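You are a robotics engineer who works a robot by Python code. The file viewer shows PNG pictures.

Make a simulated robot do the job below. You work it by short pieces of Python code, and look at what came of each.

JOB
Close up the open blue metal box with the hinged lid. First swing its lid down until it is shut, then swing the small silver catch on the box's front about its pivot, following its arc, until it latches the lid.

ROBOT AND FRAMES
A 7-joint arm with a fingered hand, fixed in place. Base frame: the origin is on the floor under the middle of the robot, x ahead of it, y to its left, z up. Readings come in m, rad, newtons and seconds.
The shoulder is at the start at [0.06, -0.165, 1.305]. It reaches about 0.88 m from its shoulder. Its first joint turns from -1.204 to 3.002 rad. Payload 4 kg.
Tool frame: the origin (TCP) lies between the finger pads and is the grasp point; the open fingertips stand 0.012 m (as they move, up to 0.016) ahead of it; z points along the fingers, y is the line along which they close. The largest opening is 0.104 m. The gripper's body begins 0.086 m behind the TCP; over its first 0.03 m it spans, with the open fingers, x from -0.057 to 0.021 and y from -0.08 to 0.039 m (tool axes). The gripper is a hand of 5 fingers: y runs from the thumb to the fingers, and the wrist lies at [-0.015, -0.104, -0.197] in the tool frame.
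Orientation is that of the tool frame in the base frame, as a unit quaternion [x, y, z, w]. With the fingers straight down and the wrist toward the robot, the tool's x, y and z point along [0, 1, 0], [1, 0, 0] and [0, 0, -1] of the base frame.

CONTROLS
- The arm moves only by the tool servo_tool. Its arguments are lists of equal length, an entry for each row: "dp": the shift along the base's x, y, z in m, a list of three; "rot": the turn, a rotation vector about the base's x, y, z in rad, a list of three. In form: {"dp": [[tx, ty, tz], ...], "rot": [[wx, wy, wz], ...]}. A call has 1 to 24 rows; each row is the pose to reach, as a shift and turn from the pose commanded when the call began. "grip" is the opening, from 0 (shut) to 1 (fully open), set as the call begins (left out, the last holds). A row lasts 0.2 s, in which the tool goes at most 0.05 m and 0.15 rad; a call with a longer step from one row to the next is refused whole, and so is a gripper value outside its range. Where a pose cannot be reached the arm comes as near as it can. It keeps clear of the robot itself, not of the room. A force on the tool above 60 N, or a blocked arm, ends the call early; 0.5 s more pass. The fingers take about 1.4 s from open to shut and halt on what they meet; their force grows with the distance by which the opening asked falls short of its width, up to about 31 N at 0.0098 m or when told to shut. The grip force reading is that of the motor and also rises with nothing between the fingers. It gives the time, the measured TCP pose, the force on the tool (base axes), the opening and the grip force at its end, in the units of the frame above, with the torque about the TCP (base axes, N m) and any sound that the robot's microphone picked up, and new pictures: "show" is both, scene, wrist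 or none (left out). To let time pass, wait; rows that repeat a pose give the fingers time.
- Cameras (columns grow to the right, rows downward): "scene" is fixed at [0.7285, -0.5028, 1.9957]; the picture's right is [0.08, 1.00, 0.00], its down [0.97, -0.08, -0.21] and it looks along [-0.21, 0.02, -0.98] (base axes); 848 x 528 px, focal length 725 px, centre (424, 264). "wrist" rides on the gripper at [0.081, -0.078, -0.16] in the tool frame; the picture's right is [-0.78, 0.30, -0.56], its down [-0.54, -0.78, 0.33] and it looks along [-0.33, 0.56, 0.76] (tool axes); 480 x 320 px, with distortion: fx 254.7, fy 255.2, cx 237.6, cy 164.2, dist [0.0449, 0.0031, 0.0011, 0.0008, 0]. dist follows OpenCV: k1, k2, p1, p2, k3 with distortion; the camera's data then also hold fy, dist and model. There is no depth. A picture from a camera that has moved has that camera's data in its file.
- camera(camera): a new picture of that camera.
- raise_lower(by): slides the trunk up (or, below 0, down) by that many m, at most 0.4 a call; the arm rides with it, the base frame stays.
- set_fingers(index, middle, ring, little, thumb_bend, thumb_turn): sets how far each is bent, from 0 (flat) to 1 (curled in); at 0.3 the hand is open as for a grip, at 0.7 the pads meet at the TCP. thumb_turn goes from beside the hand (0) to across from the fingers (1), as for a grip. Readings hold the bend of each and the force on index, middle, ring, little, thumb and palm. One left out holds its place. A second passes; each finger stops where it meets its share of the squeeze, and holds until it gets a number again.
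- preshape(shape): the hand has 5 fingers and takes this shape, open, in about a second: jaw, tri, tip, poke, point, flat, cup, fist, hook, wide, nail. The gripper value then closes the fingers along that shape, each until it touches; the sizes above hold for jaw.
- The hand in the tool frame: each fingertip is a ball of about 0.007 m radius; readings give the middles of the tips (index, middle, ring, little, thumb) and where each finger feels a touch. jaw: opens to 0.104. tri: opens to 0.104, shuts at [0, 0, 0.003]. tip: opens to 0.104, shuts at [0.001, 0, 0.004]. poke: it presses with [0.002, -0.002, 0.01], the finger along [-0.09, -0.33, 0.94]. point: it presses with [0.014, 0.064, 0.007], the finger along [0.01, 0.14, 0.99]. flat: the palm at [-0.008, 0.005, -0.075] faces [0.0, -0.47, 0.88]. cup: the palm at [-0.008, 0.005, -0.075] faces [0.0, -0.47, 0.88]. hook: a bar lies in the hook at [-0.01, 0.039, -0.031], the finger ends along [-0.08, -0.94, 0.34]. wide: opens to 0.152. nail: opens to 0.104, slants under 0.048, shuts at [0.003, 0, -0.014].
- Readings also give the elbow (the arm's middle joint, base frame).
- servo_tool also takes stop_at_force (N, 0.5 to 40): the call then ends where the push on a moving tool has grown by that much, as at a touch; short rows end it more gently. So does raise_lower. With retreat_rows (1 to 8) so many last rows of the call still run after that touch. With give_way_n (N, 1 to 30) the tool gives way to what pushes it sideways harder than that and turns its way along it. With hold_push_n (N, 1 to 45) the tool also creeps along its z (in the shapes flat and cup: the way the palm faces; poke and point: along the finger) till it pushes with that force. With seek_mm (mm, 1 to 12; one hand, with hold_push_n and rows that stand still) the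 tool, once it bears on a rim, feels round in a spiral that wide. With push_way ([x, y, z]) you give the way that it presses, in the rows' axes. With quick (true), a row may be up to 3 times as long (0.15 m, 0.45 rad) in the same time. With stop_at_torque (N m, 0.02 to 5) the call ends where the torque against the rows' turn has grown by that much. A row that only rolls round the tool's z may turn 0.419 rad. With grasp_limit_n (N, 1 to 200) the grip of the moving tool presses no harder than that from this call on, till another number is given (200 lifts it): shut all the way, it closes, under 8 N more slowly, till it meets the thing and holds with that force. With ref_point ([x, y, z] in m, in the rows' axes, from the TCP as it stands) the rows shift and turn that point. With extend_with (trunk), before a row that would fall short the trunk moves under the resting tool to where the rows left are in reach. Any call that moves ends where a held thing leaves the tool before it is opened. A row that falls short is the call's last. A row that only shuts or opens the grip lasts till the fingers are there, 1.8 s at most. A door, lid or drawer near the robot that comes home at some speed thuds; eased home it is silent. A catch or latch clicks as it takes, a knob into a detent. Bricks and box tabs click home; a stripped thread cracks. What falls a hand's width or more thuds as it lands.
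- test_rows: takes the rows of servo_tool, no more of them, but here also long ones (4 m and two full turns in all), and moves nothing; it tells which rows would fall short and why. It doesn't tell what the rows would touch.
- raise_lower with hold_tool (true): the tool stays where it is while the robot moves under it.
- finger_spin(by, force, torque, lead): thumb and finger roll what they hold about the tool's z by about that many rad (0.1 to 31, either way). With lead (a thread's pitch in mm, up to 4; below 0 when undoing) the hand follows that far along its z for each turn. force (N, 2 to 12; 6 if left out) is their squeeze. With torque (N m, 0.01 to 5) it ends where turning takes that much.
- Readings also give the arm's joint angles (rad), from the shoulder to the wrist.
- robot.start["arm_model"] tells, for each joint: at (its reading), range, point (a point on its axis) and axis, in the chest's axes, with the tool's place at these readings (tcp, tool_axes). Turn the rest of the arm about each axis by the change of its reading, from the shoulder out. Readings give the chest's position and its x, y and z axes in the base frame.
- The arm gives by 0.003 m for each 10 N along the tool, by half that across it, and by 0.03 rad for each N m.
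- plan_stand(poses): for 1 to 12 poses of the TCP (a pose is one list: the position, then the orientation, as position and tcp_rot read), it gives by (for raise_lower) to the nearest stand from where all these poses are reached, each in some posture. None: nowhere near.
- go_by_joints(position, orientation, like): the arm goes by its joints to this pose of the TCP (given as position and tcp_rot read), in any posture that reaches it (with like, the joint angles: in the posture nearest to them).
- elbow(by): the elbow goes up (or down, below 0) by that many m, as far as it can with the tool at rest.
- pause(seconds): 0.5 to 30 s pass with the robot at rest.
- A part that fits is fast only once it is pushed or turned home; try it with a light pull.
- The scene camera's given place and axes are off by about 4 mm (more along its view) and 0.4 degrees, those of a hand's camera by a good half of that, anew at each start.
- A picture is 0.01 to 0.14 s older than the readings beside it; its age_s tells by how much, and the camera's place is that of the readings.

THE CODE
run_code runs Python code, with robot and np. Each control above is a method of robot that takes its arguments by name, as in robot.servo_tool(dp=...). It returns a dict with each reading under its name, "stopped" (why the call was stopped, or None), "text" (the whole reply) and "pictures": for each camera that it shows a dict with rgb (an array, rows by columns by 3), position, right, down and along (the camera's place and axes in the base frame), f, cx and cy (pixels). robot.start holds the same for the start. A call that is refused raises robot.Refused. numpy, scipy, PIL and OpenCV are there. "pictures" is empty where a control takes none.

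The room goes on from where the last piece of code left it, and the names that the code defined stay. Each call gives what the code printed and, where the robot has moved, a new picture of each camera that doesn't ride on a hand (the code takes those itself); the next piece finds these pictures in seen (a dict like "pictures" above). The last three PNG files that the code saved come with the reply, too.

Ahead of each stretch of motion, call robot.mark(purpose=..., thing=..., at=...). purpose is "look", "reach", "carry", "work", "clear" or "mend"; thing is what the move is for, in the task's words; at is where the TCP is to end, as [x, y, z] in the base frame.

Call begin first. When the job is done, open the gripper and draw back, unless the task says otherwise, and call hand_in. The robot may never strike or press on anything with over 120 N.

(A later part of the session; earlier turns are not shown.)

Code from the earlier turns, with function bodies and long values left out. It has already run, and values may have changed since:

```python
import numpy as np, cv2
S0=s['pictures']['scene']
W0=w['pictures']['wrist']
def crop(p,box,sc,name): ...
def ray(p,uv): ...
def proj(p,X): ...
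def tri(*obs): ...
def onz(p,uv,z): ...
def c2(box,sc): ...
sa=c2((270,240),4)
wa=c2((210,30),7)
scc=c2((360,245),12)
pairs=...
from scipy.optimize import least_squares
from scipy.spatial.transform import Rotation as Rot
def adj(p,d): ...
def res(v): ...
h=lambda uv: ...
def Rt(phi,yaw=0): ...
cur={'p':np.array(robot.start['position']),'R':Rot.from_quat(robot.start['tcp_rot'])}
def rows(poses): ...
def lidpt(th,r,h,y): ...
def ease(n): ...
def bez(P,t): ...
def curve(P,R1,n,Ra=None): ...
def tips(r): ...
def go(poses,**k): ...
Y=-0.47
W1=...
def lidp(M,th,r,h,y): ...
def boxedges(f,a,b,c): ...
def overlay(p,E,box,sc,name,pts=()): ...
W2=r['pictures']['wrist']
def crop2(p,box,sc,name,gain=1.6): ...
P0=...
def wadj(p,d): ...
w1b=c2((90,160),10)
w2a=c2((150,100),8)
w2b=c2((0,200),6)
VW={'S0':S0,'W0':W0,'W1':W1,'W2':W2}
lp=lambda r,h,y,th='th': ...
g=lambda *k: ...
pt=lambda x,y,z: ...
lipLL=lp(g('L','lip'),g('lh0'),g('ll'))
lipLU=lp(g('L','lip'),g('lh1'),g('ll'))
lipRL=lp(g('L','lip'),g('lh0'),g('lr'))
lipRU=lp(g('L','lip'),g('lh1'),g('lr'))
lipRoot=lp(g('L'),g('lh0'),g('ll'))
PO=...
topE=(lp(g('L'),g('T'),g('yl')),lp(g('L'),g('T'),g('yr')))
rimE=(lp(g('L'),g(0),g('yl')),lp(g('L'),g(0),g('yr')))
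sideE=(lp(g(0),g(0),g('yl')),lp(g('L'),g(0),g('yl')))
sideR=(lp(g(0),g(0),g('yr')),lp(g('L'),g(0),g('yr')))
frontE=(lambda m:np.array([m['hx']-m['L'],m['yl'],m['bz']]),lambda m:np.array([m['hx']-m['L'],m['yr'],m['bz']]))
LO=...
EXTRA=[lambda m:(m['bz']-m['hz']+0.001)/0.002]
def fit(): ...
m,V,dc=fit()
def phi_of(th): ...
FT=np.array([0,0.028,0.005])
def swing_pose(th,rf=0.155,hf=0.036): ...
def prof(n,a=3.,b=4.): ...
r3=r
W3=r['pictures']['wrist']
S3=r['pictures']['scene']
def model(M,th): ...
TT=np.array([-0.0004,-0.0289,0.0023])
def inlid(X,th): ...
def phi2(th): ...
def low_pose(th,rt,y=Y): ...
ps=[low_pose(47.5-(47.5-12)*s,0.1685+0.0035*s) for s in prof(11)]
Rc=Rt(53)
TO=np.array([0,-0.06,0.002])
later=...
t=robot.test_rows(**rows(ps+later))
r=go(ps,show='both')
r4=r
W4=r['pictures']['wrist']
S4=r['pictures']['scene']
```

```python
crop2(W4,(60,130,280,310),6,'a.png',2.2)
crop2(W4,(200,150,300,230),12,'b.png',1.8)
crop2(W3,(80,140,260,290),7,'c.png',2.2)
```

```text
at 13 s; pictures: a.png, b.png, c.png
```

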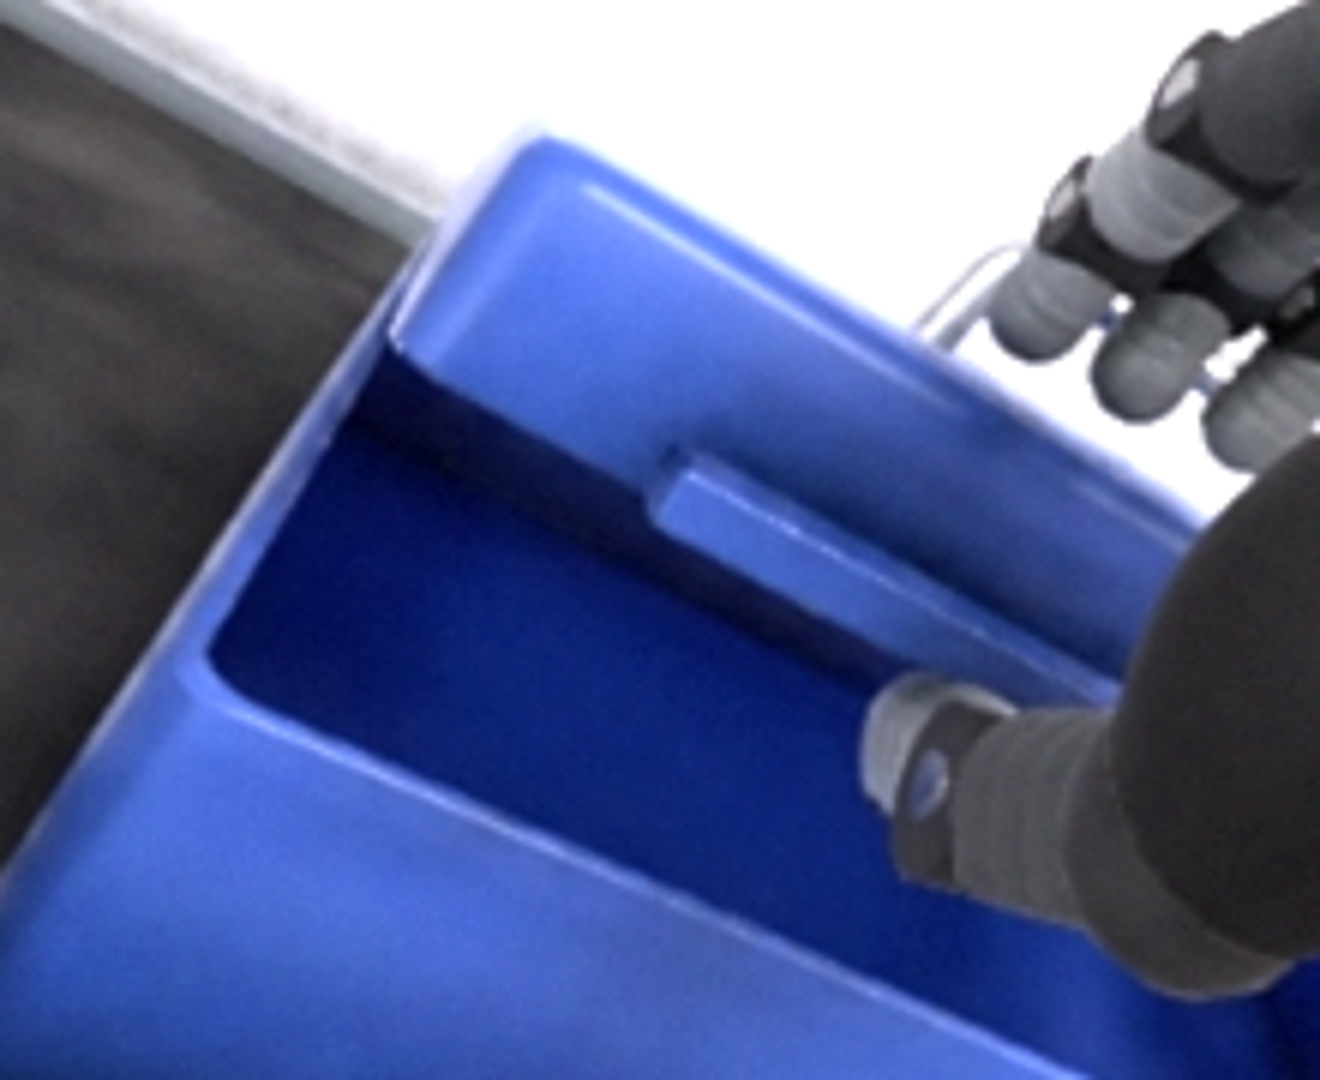

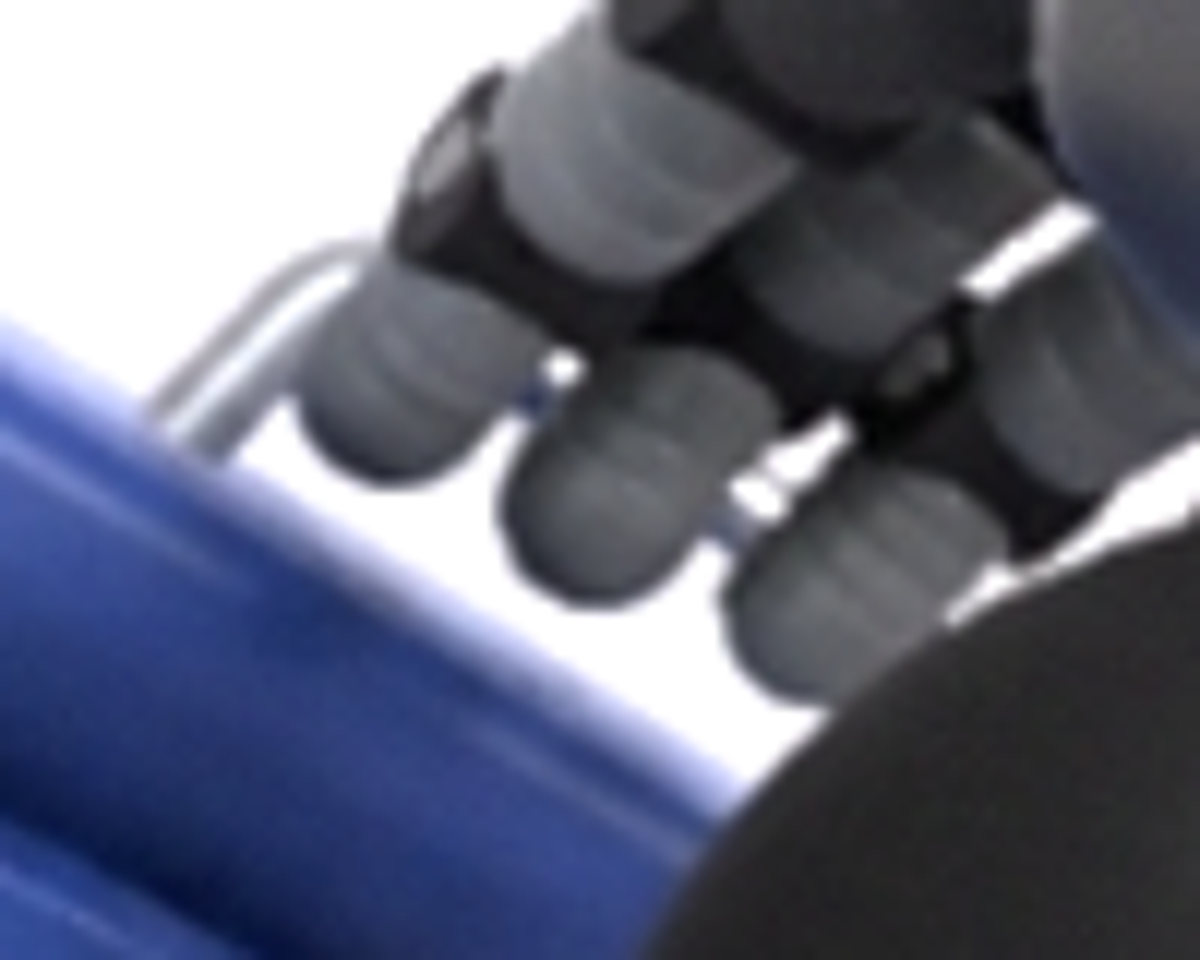

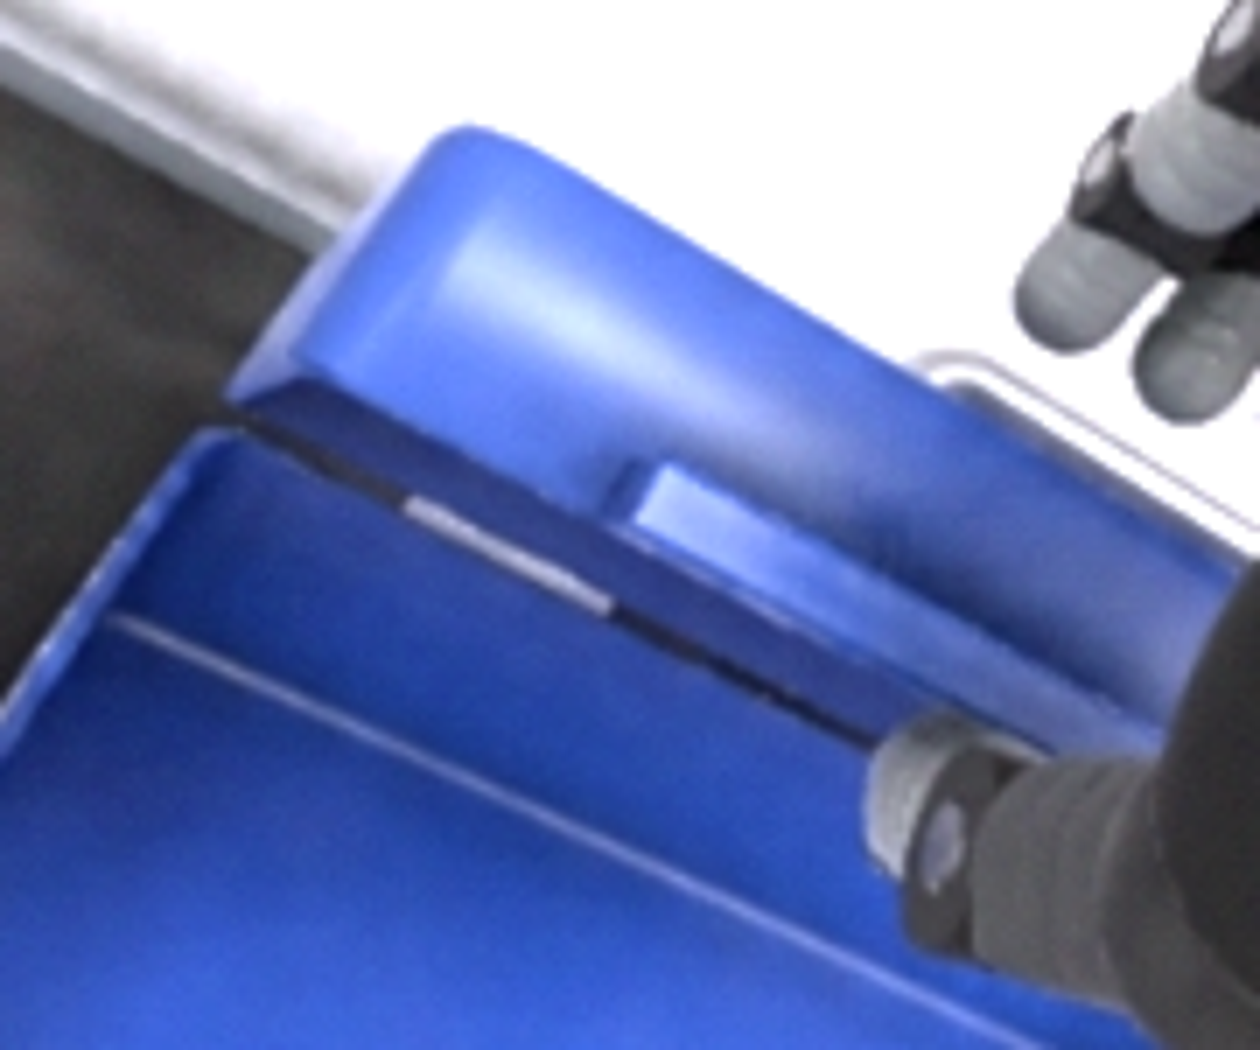

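```python
w4a=c2((60,130),6);w4b=c2((200,150),12);w3c=c2((80,140),7);s4b=c2((270,200),4)
VW.update(W3=W3,W4=W4,S4=S4,S3=S3);P0.update(th3=47.5,th4=12)
def L_(th):return dict(LL=lp(g('L','lip'),g('lh0'),g('ll'),th),LU=lp(g('L','lip'),g('lh1'),g('ll'),th),RL=lp(g('L','lip'),g('lh0'),g('lr'),th),RU=lp(g('L','lip'),g('lh1'),g('lr'),th),rim=(lp(g('L'),g(0),g('yl'),th),lp(g('L'),g(0),g('yr'),th)))
A3,A4=L_('th3'),L_('th4')
const=lambda X:(lambda m:X)
T4=tips(r4)
PO+=[('W4',w4a(657,522),A4['LL']),('W4',w4a(694,465),A4['LU']),('W3',w3c(632,520),A3['LL']),('W3',w3c(668,463),A3['LU']),
('W3',w3c(405,502),pt(g('hx'),g('hy'),g('hz'))),('W3',w3c(612,606),pt(g('hx'),g('hy2'),g('hz'))),
('S4',s4b(780,312),A4['LL']),('S4',s4b(207,360),A4['RL']),('S3',sa(818,271),A3['LL']),('S3',sa(175,326),A3['RL']),
('W4',w4b(393,388),const(T4[0])),('W4',w4b(600,507),const(T4[1])),('W4',w4b(815,610),const(T4[2])),
('W4',(130/3,469/3),pt(g('px1'),g('py0'),g('z0'))),('W3',(76/3,545/3),pt(g('px1'),g('py0'),g('z0')))]
LO+=[('W4',w4a(450,390),A4['rim']),('W4',w4a(620,482),A4['rim']),('W3',w3c(400,410),A3['rim']),('W3',w3c(560,497),A3['rim']),
('W4',w4a(1000,640),(A4['LU'],A4['RU'])),('W4',w4a(850,636),(A4['LL'],A4['RL'])),
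('W4',w4a(330,760),frontE),('W4',w4a(960,1032),frontE)]
m,V,dc=fit()
Tt=lambda r:np.array(r['position'])+Rot.from_quat(r['tcp_rot']).apply(r['touch'][4])
print(r4['touch']);print('thumb',inlid(T4[4],m['th4']),'touch',inlid(Tt(r4),m['th4']));print('thumb3',inlid(tips(r3)[4],m['th3']),inlid(Tt(r3),m['th3']))
print(lidp(m,m['th'],m['L'],m['T'],-0.51), 'front x',m['hx']-m['L'])
```

```text
cost 22.230681060949937 cams [ 0.0015  0.0031  0.005   0.005   0.0004 -0.0008  0.0004 -0.0003  0.0069
  0.0036 -0.0034  0.0028]
{'hx': (np.float64(0.7283), np.float64(0.0014)), 'hz': (np.float64(1.0126), np.float64(0.0011)), 'th': (np.float64(105.6035), np.float64(0.2569)), 'L': (np.float64(0.1695), np.float64(0.0007)), 'T': (np.float64(0.0256), np.float64(0.0007)), 'lip': (np.float64(0.0119), np.float64(0.0004)), 'lh0': (np.float64(0.0004), np.float64(0.0004)), 'lh1': (np.float64(0.0065), np.float64(0.0004)), 'yl': (np.float64(-0.3948), np.float64(0.001)), 'yr': (np.float64(-0.6452), np.float64(0.0015)), 'll': (np.float64(-0.4256), np.float64(0.0008)), 'lr': (np.float64(-0.6157), np.float64(0.0011)), 'hy': (np.float64(-0.4297), np.float64(0.0009)), 'hy2': (np.float64(-0.47), np.float64(0.0011)), 'z0': (np.float64(0.9601), np.float64(0.0013)), 'px0': (np.float64(0.4631), np.float64(0.0017)), 'px1': (np.float64(0.743), np.float64(0.0017)), 'py0': (np.float64(-0.3083), np.float64(0.0011)), 'py1': (np.float64(-0.0915), np.float64(0.0014)), 'bz': (np.float64(1.0122), np.float64(0.0008)), 'th3': (np.float64(47.5049), np.float64(0.1686)), 'th4': (np.float64(13.169), np.float64(0.2986))}
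[-0.4  2.1  0.1  0.8 -0.   1.3 -1.1 -1.   0.9 -1.1 -0.5  1.2 -0.1  1.1
  0.5 -0.7 -0.8  0.5 -0.1  0.3 -0.3  0.2  0.3  0.3  0.2  0.1 -0.2 -0.6
 -0.2 -0.1 -0.2 -0.1 -1.  -0.2 -0.1 -0.1  0.1 -0.2 -0.2  0.1 -0.3 -0.3
 -0.1  0.4 -0.1  0.2  0.3 -0.4 -0.1  0.2 -0.9 -0.3 -1.4  0.6  0.6  0.3
  0.7 -1.1  1.2  0.1  0.1 -0.  -0.1 -0.3  0.4 -0.4 -0.7 -0.2  0.7 -0.5
  0.2 -0.5  0.2  0.1 -0.3  0.1 -0.5 -0.6  0.9  0.5  0.9  0.4  0.1  0.8
 -0.4 -1.   0.7  0.2 -0.3 -1.   0.5  1.3 -0.2  0.9 -0.9  0.3  0.   0.3
 -0.1  0.1  0.4 -0.6 -0.3 -0.1  1.9  0.4 -0.6  0.3]
[None, None, None, None, [0.0, -0.0239, -0.0051]]
thumb (np.float64(0.1787769527929322), np.float64(-0.007871394038257604)) touch (np.float64(0.18269919296859327), np.float64(0.0001527947392415422))
thumb3 (np.float64(0.1756025881065599), np.float64(-0.008291865114130197)) (np.float64(0.17549882241747836), np.float64(-0.0008946215152810422))
[ 0.7985 -0.51    1.1689] front x 0.5588156880680011
at 13 s; pictures: none, as the robot has not moved
```

```python
off4=cur['p']-np.array(r4['position']);print(off4)
def low2(th):
    R=Rt(np.interp(th,[-0.7,13.2],[53,47]));return lidp(m,th,0.179,-0.0079,Y+0.0004)-R.apply(TT)+[off4[0],0,off4[2]],R
ps=[low2(t) for t in (12,9.5,6.8,4.4,2.5,1.2,0.2,-0.7)]
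print(cur['p'],ps[0][0],ps[-1][0])
robot.mark(purpose='work',thing='lid of the blue metal box',at=ps[-1][0].tolist())
r=go(ps,show='both');r5=r;W5=r['pictures']['wrist'];S5=r['pictures']['scene']
overlay(wadj(W5,dc[6:]),model(m,0),(0,0,480,320),3,'a.png',tips(r))
crop2(W5,(40,130,400,320),4,'b.png',2)
```

```text
[-0.0001 -0.003   0.0004]
[ 0.5704 -0.4696  1.0687] [ 0.5693 -0.4692  1.0653] [ 0.5649 -0.4692  1.0273]
t: 15.8
position: [0.5665, -0.4681, 1.0279]
tcp_rot: [0.633, 0.633, 0.315, 0.314]
ft_force: [-2.1, 0.3, 1.0]
torque: [0.0, -0.01, 0.02]
opening: 0.0412
finger_force: 0.1
shape: jaw
bend: [0.54, 0.54, 0.55, 0.54, 0.54, 1.0]
finger forces: [0.5, 0.8, 0.0, 0.1, 1.7, 0.1]
fingertips: [[0.0061, 0.0278, 0.0041], [-0.0109, 0.0275, 0.0036], [-0.0269, 0.0277, 0.0002], [-0.0425, 0.0307, -0.0119], [0.0005, -0.0273, 0.0028]]
touch: [[0.0056, 0.0232, 0.0079], [-0.0114, 0.0224, 0.0084], -, -, [-0.0004, -0.0234, 0.0037]]
joint angles: [-0.241, 0.897, 0.194, 1.606, -0.052, 0.112, 0.96]
elbow: [0.029, -0.431, 1.098]
joints allow a turn about the tool's z of: [5.236, -4.538]
trunk travel left (down, up): [-0.8, 0.11]
chest position: [0.0009, -0.0046, 1.3077]
chest axes: [[1.0, -0.0001, -0.0006], [0.0001, 1.0, 0.0037], [0.0006, -0.0037, 1.0]]
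heard: thud
tips [[ 0.5866 -0.462   1.0476]
 [ 0.586  -0.479   1.0476]
 [ 0.5834 -0.495   1.0498]
 [ 0.5756 -0.5106  1.0595]
 [ 0.5522 -0.4676  1.0045]]
at 16 s; pictures: scene, a.png, b.png
```

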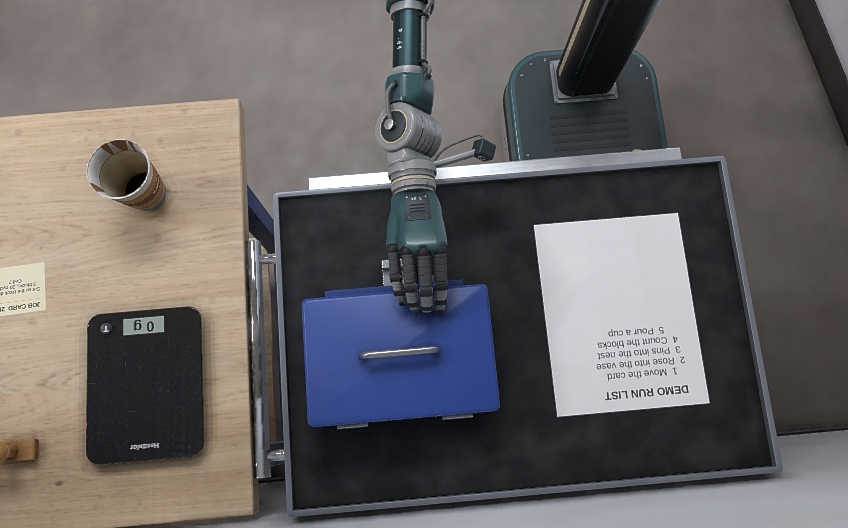

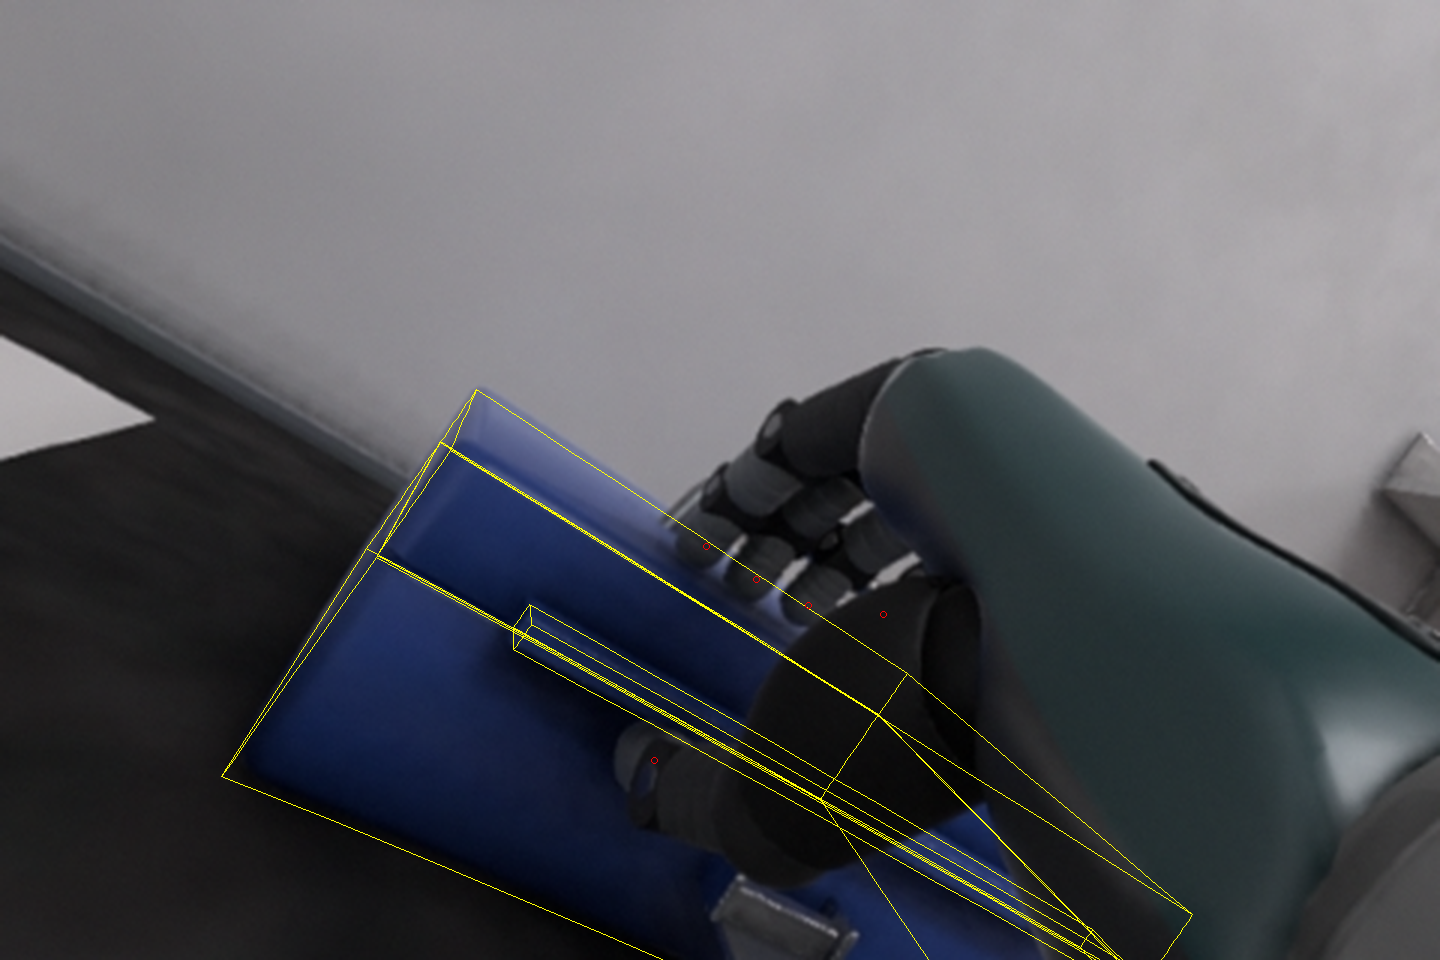

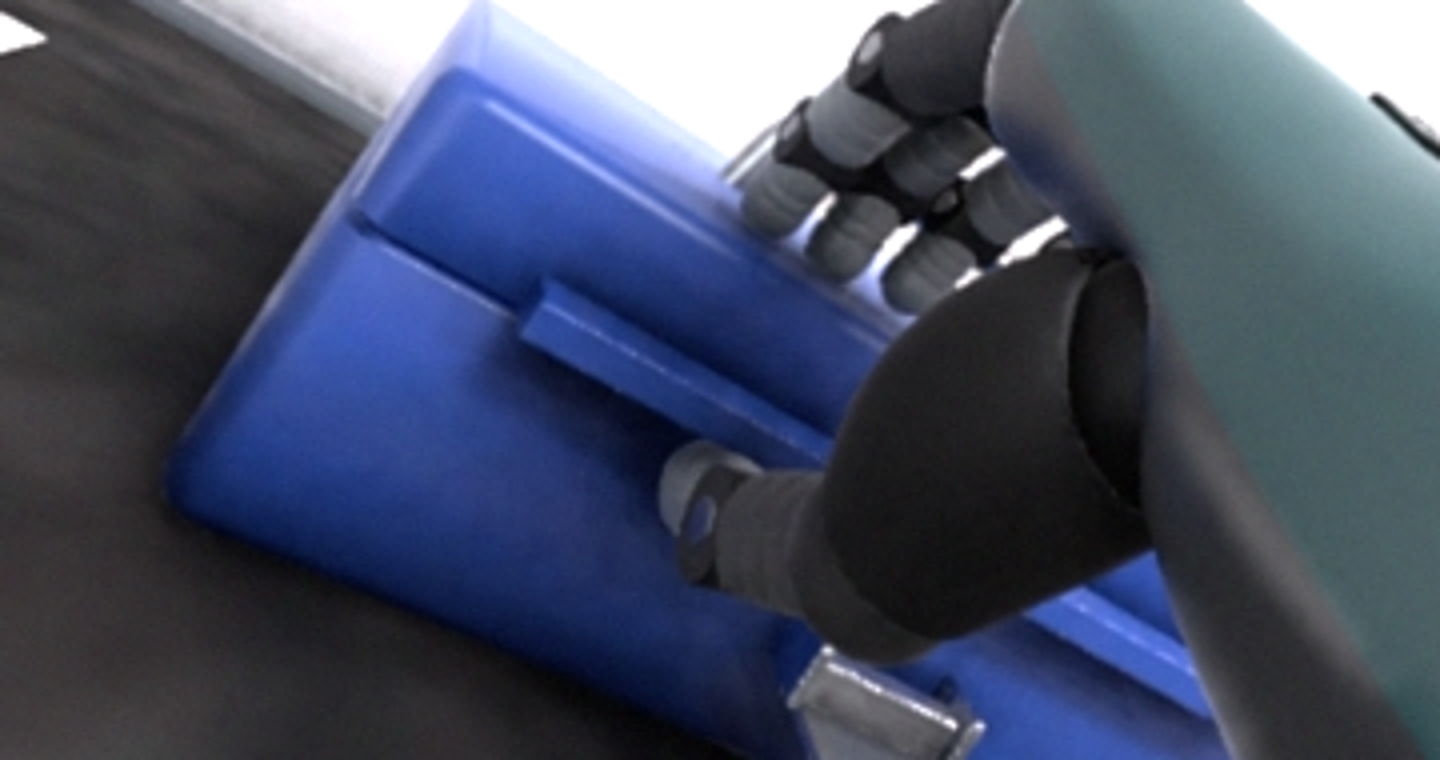

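```python
crop2(W5,(225,280,305,320),15,'a.png',2)
crop2(W0,(240,155,280,195),24,'b.png',2)
V5=wadj(W5,dc[6:])
for k in ('catch tipL','catch tipR','catch hookR'):
    a,b=pairs[k];print(k,*tri((V['S0'],h(a)),(V['W0'],h(b))))
w5=c2((40,130),4)
print('earL',*tri((V['S0'],h(scc(572,545))),(V5,h(w5(808,675)))))
print('earR',*tri((V['S0'],h(scc(260,565))),(V5,h(w5(970,740)))))
# average several still scene pictures for the catch
acc=np.mean([robot.camera(camera='scene')['pictures']['scene']['rgb'].astype(float) for i in range(3)],0)
crop2({'rgb':acc},(365,245,425,305),14,'c.png',1.0)
```

```text
catch tipL [ 0.5022 -0.505   0.978 ] [0.0001, 0.0001]
catch tipR [ 0.5019 -0.5361  0.9796] [0.0002, 0.0002]
catch hookR [ 0.5147 -0.5364  0.9891] [0.0002, 0.0002]
earL [ 0.5505 -0.5026  0.9848] [0.0007, 0.0007]
earR [ 0.5502 -0.5396  0.9873] [0.0006, 0.0006]
at 16 s; pictures: a.png, b.png, c.png
```

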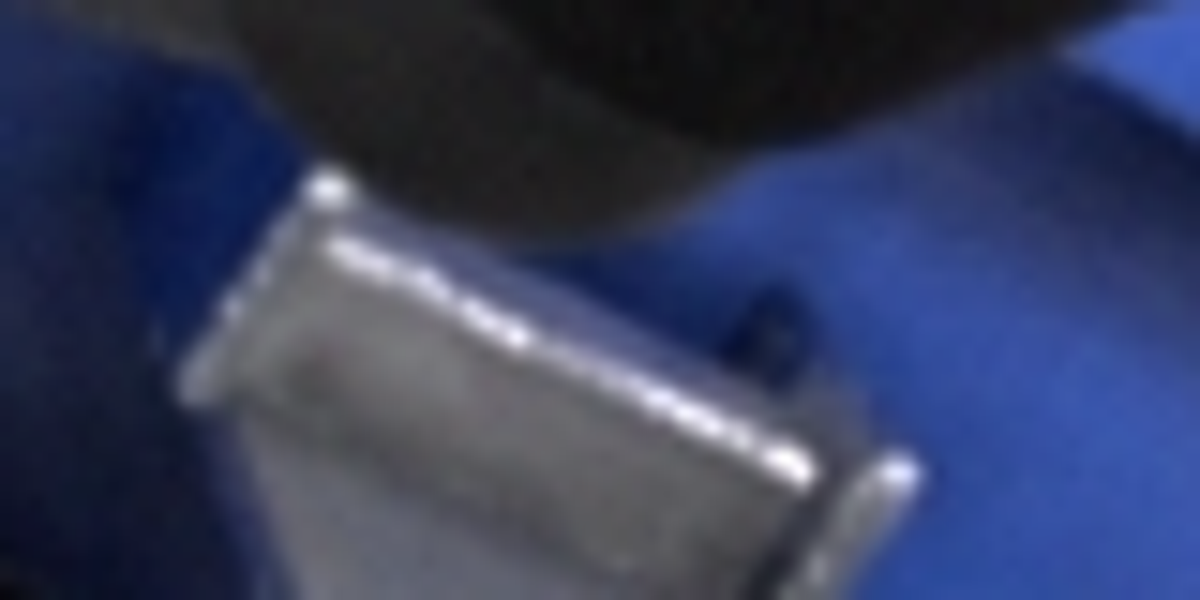

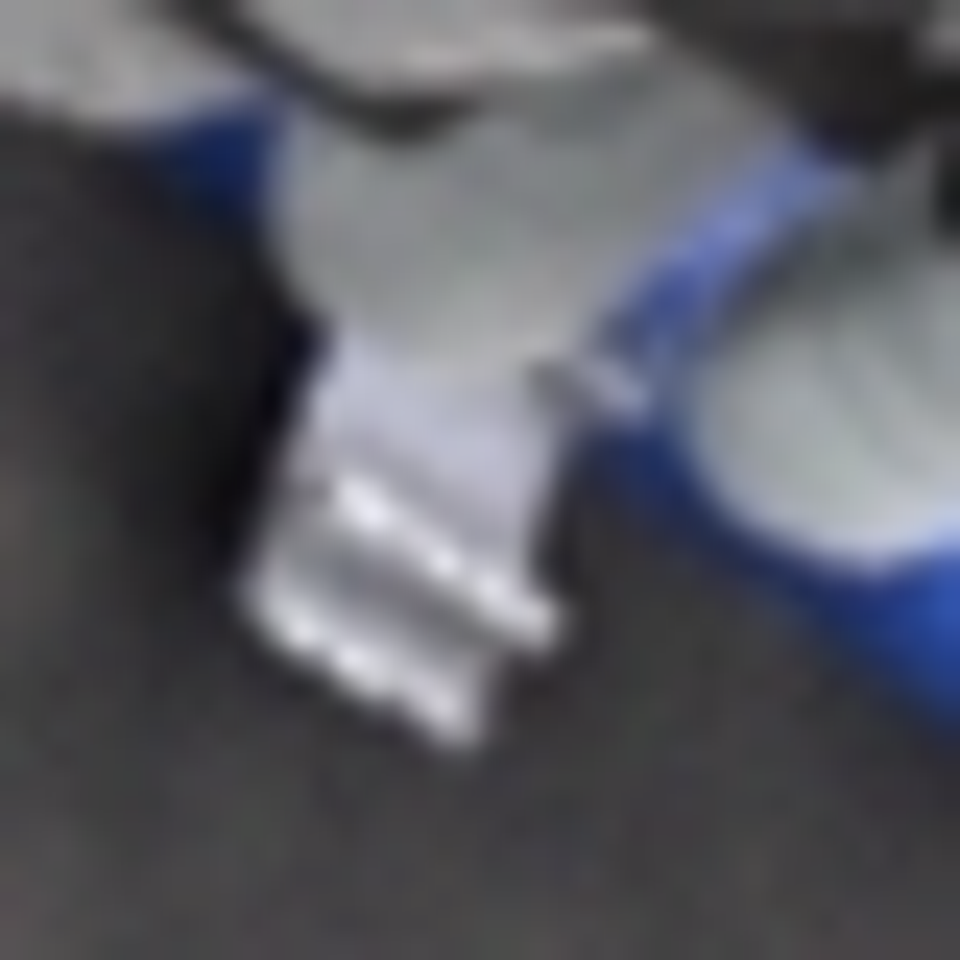

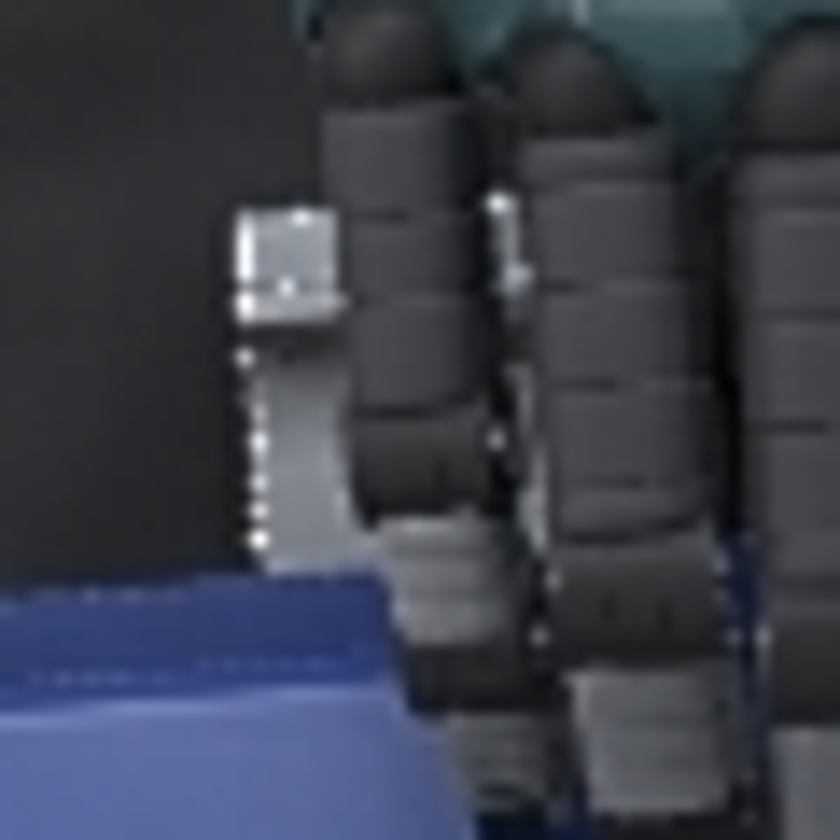

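```python
TO=np.array([0.0003,-0.0597,0.0015]);Rc=Rt(53);YC=-0.5212
tcp=lambda X,R=Rc:np.array(X)-R.apply(TO)
Pe=tcp([0.488,YC,0.972])
ps=curve([cur['p'],cur['p']+[-0.045,0,0.008],tcp([0.468,-0.49,0.982]),tcp([0.474,YC,0.974]),Pe],Rc,10)
for p,R in ps:print(p+R.apply(TO))
t=robot.test_rows(**rows(ps));print(t['text'])
robot.mark(purpose='reach',thing="small silver catch on the box's front",at=Pe.tolist())
r=go(ps,grip=1.0,show='both');r6=r;W6=r['pictures']['wrist'];S6=r['pictures']['scene']
overlay(wadj(W6,dc[6:]),model(m,0),(0,0,480,320),3,'a.png',tips(r))
crop2(W6,(130,200,310,320),7,'b.png',2)
```

```text
[ 0.527  -0.4689  0.9793]
[ 0.5193 -0.4694  0.9805]
[ 0.5071 -0.4715  0.9819]
[ 0.4943 -0.4765  0.9825]
[ 0.4837 -0.4853  0.9818]
[ 0.4776 -0.4973  0.9795]
[ 0.4773 -0.5096  0.9763]
[ 0.481  -0.5177  0.9738]
[ 0.4856 -0.5209  0.9724]
[ 0.488  -0.5212  0.972 ]
every row is in reach
fingertips at the last pose, as now bent (base frame): [[0.543, -0.514, 1.04], [0.543, -0.531, 1.04], [0.54, -0.547, 1.043], [0.532, -0.563, 1.052], [0.509, -0.52, 0.997]]
t: 18.2
position: [0.523, -0.5211, 1.0177]
tcp_rot: [0.633, 0.633, 0.315, 0.314]
ft_force: [-0.4, -0.4, -0.3]
torque: [-0.03, 0.01, -0.01]
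opening: 0.0968
finger_force: 0.0
shape: jaw
bend: [0.31, 0.3, 0.3, 0.34, 0.33, 0.97]
finger forces: [0.0, 0.1, 0.0, 0.1, 0.0, 0.0]
fingertips: [[0.0063, 0.058, 0.003], [-0.0108, 0.0586, 0.0038], [-0.0279, 0.0603, 0.0005], [-0.0422, 0.0542, -0.0169], [0.0, -0.0588, 0.0025]]
joint angles: [-0.393, 0.918, 0.344, 1.527, -0.101, 0.278, 1.056]
elbow: [0.0006, -0.4422, 1.113]
joints allow a turn about the tool's z of: [5.236, -4.363]
trunk travel left (down, up): [-0.8, 0.11]
chest position: [0.0015, -0.0047, 1.3061]
chest axes: [[1.0, 0.0, -0.0008], [0.0, 1.0, 0.0042], [0.0008, -0.0042, 1.0]]
tips [[ 0.5604 -0.5148  1.0621]
 [ 0.5614 -0.5319  1.0621]
 [ 0.5598 -0.549   1.0654]
 [ 0.5423 -0.5634  1.071 ]
 [ 0.4895 -0.5211  0.9693]]
at 18 s; pictures: scene, a.png, b.png
```

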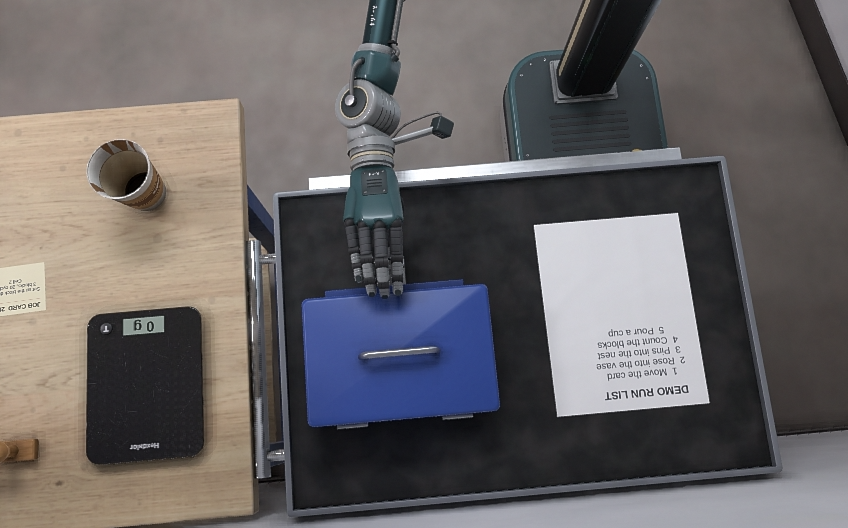

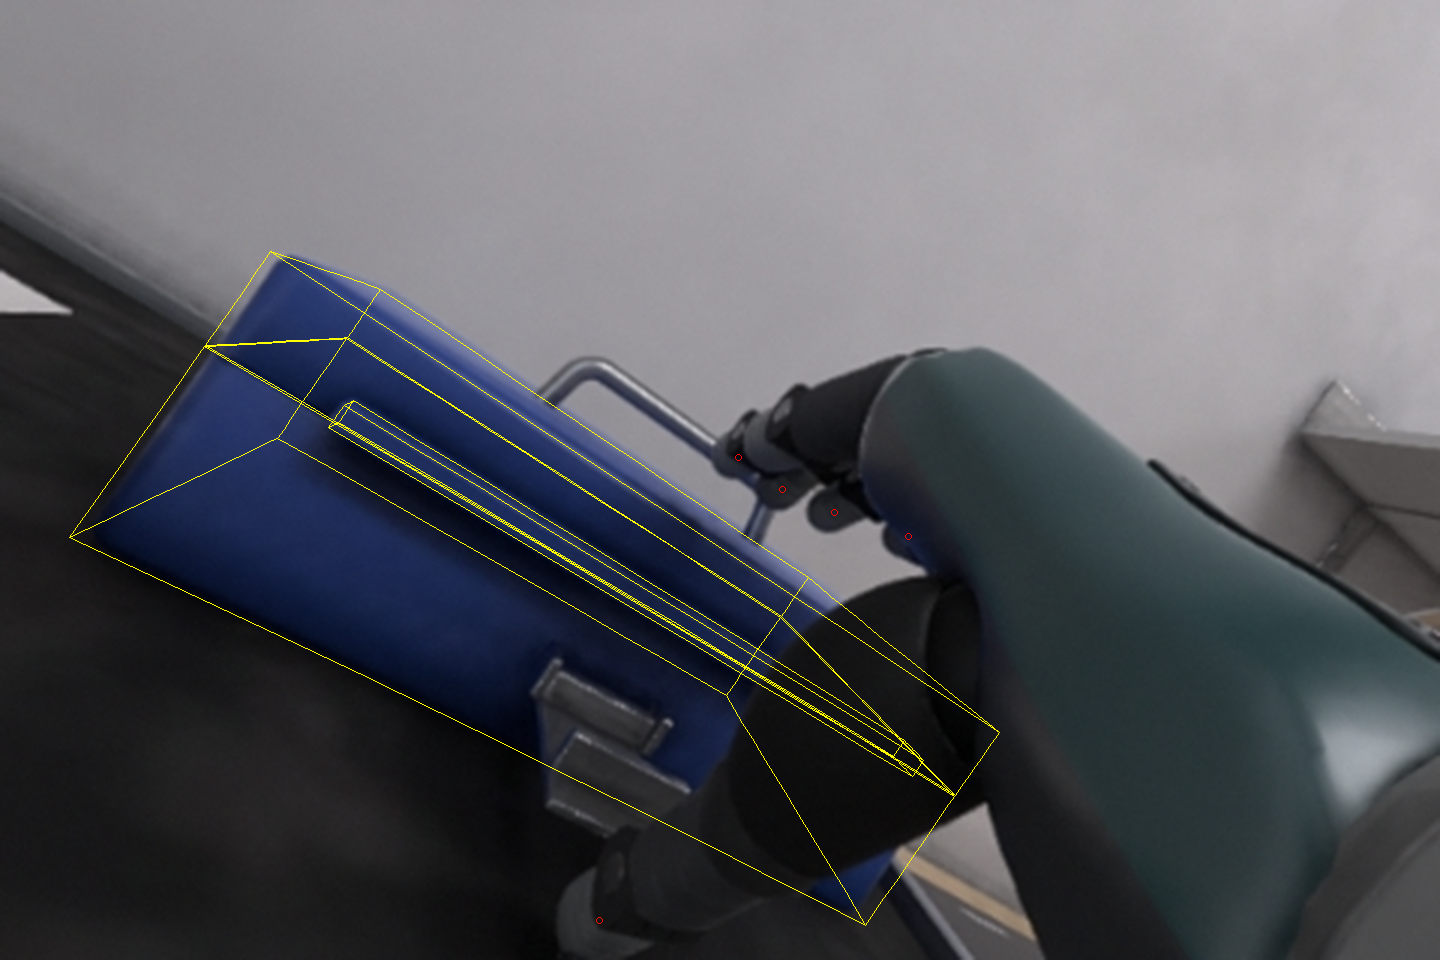

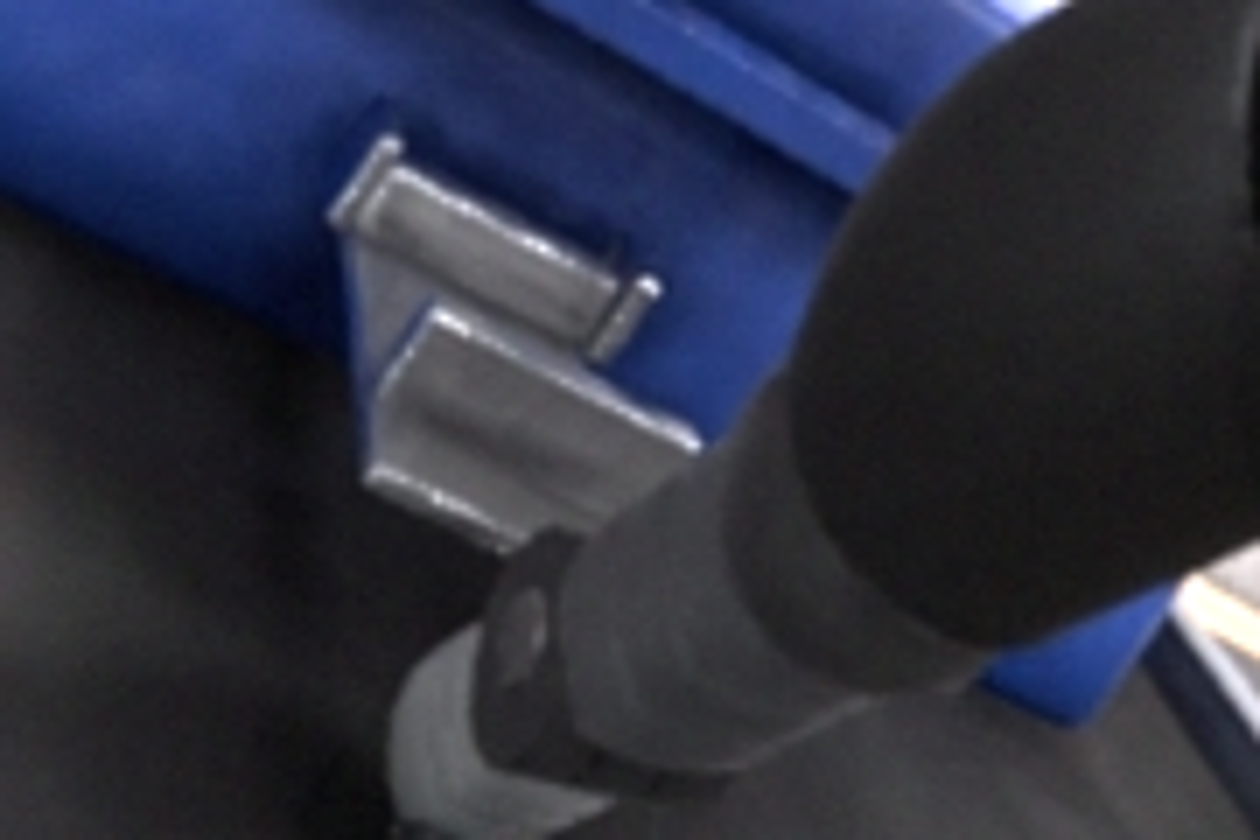

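```python
V6=wadj(W6,dc[6:]);w6=c2((130,200),7)
def ony(p,uv,y):
    o,d=ray(p,h(uv));return o+d*(y-o[1])/d[1]
print('tipL',*tri((V['S0'],h(scc(525,165))),(V6,h(w6(372,474)))))
print('hookL',*tri((V['S0'],h(scc(528,236))),(V6,h(w6(438,314)))))
print('hookR',*tri((V['S0'],h(scc(270,255))),(V6,h(w6(700,445)))))
w5a=c2((225,280),15)
print('earL top',*tri((V['S0'],h(scc(572,505))),(V6,h(w6(390,142))),(V5,h(w5a(327,188)))))
print('earR top',*tri((V['S0'],h(scc(260,530))),(V6,h(w6(651,286))),(V5,h(w5a(900,472)))))
for n,uv,y in [('earL bot',(335,215),-0.5025),('tip low',(368,487),-0.5055),('hook root',(378,395),-0.5055),('plate root',(345,240),-0.5055),('base top',(398,175),-0.5055)]:print(n,ony(V6,w6(*uv),y))
```

```text
tipL [ 0.5026 -0.5044  0.9791] [0.0007, 0.0007]
hookL [ 0.5136 -0.505   0.9899] [0.0004, 0.0004]
hookR [ 0.5134 -0.5358  0.9904] [0.0003, 0.0003]
earL top [ 0.5473 -0.5014  0.9913] [0.0015, 0.0004, 0.0013]
earR top [ 0.5475 -0.5382  0.9912] [0.0018, 0.0005, 0.0015]
earL bot [ 0.5532 -0.5025  0.9786]
tip low [ 0.5059 -0.5055  0.9762]
hook root [ 0.517  -0.5055  0.979 ]
plate root [ 0.5541 -0.5055  0.9762]
base top [ 0.5516 -0.5055  0.9867]
at 18 s; pictures: none, as the robot has not moved
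```

```python
PV=np.array([0.553,0.9855])
def cat(al,rr,hh=-0.0166):
    a=np.radians(al);return np.array([PV[0]-rr*np.cos(a)+hh*np.sin(a),YC,PV[1]+rr*np.sin(a)+hh*np.cos(a)])
th0=tips(r6)[4].copy();th0[1]=YC
pts=[np.array([0.495,YC,0.9693]),np.array([0.4995,YC,0.9697])]
for al in (4,10,17,24,31,38,45,52,59,66,73,79,84,88,91,93):
    pts.append(cat(al,0.052-0.011*min(al,90)/90))
ps=[(cur['p']+X-th0,Rc) for X in pts]
print(np.array(pts))
t=robot.test_rows(**rows(ps));print(t['text'])
robot.mark(purpose='work',thing="small silver catch on the box's front",at=ps[-1][0].tolist())
r=go(ps,stop_at_force=9,show='both');r7=r;W7=r['pictures']['wrist'];S7=r['pictures']['scene']
overlay(wadj(W7,dc[6:]),model(m,0),(0,0,480,320),3,'a.png',tips(r))
crop2(W7,(110,200,290,320),7,'b.png',2)
```

```text
[[ 0.495  -0.5212  0.9693]
 [ 0.4995 -0.5212  0.9697]
 [ 0.5005 -0.5212  0.9725]
 [ 0.5001 -0.5212  0.978 ]
 [ 0.5004 -0.5212  0.9842]
 [ 0.5014 -0.5212  0.9903]
 [ 0.5031 -0.5212  0.9961]
 [ 0.5055 -0.5212  1.0016]
 [ 0.5084 -0.5212  1.0066]
 [ 0.5118 -0.5212  1.0112]
 [ 0.5157 -0.5212  1.0153]
 [ 0.52   -0.5212  1.0189]
 [ 0.5245 -0.5212  1.0218]
 [ 0.5286 -0.5212  1.0239]
 [ 0.5321 -0.5212  1.0253]
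 [ 0.535  -0.5212  1.0261]
 [ 0.5371 -0.5212  1.0268]
 [ 0.5386 -0.5212  1.0273]]
every row is in reach
fingertips at the last pose, as now bent (base frame): [[0.61, -0.514, 1.123], [0.611, -0.531, 1.123], [0.608, -0.548, 1.126], [0.591, -0.562, 1.132], [0.538, -0.52, 1.03]]
t: 25.1
position: [0.5715, -0.5206, 1.0777]
tcp_rot: [0.634, 0.634, 0.313, 0.313]
ft_force: [-1.8, 0.4, 0.9]
torque: [0.06, 0.11, -0.04]
opening: 0.0993
finger_force: 0.0
shape: jaw
bend: [0.31, 0.3, 0.3, 0.34, 0.12, 0.97]
finger forces: [0.1, 0.0, 0.1, 0.0, 1.8, 0.1]
fingertips: [[0.0063, 0.058, 0.003], [-0.0108, 0.0586, 0.0038], [-0.0279, 0.0603, 0.0005], [-0.0422, 0.0542, -0.0169], [-0.0005, -0.0606, 0.001]]
touch: [-, -, -, -, [-0.0005, -0.0568, 0.0059]]
joint angles: [-0.258, 1.08, 0.232, 1.529, -0.044, 0.159, 1.134]
elbow: [0.0377, -0.4672, 1.1489]
joints allow a turn about the tool's z of: [4.887, -4.712]
trunk travel left (down, up): [-0.8, 0.11]
chest position: [0.0013, -0.0047, 1.3061]
chest axes: [[1.0, -0.0002, -0.0007], [0.0002, 1.0, 0.0041], [0.0007, -0.0041, 1.0]]
heard: click
tips [[ 0.6091 -0.5143  1.1219]
 [ 0.6101 -0.5314  1.1219]
 [ 0.6086 -0.5485  1.1253]
 [ 0.591  -0.5628  1.131 ]
 [ 0.5354 -0.5211  1.029 ]]
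at 25 s; pictures: scene, a.png, b.png
```

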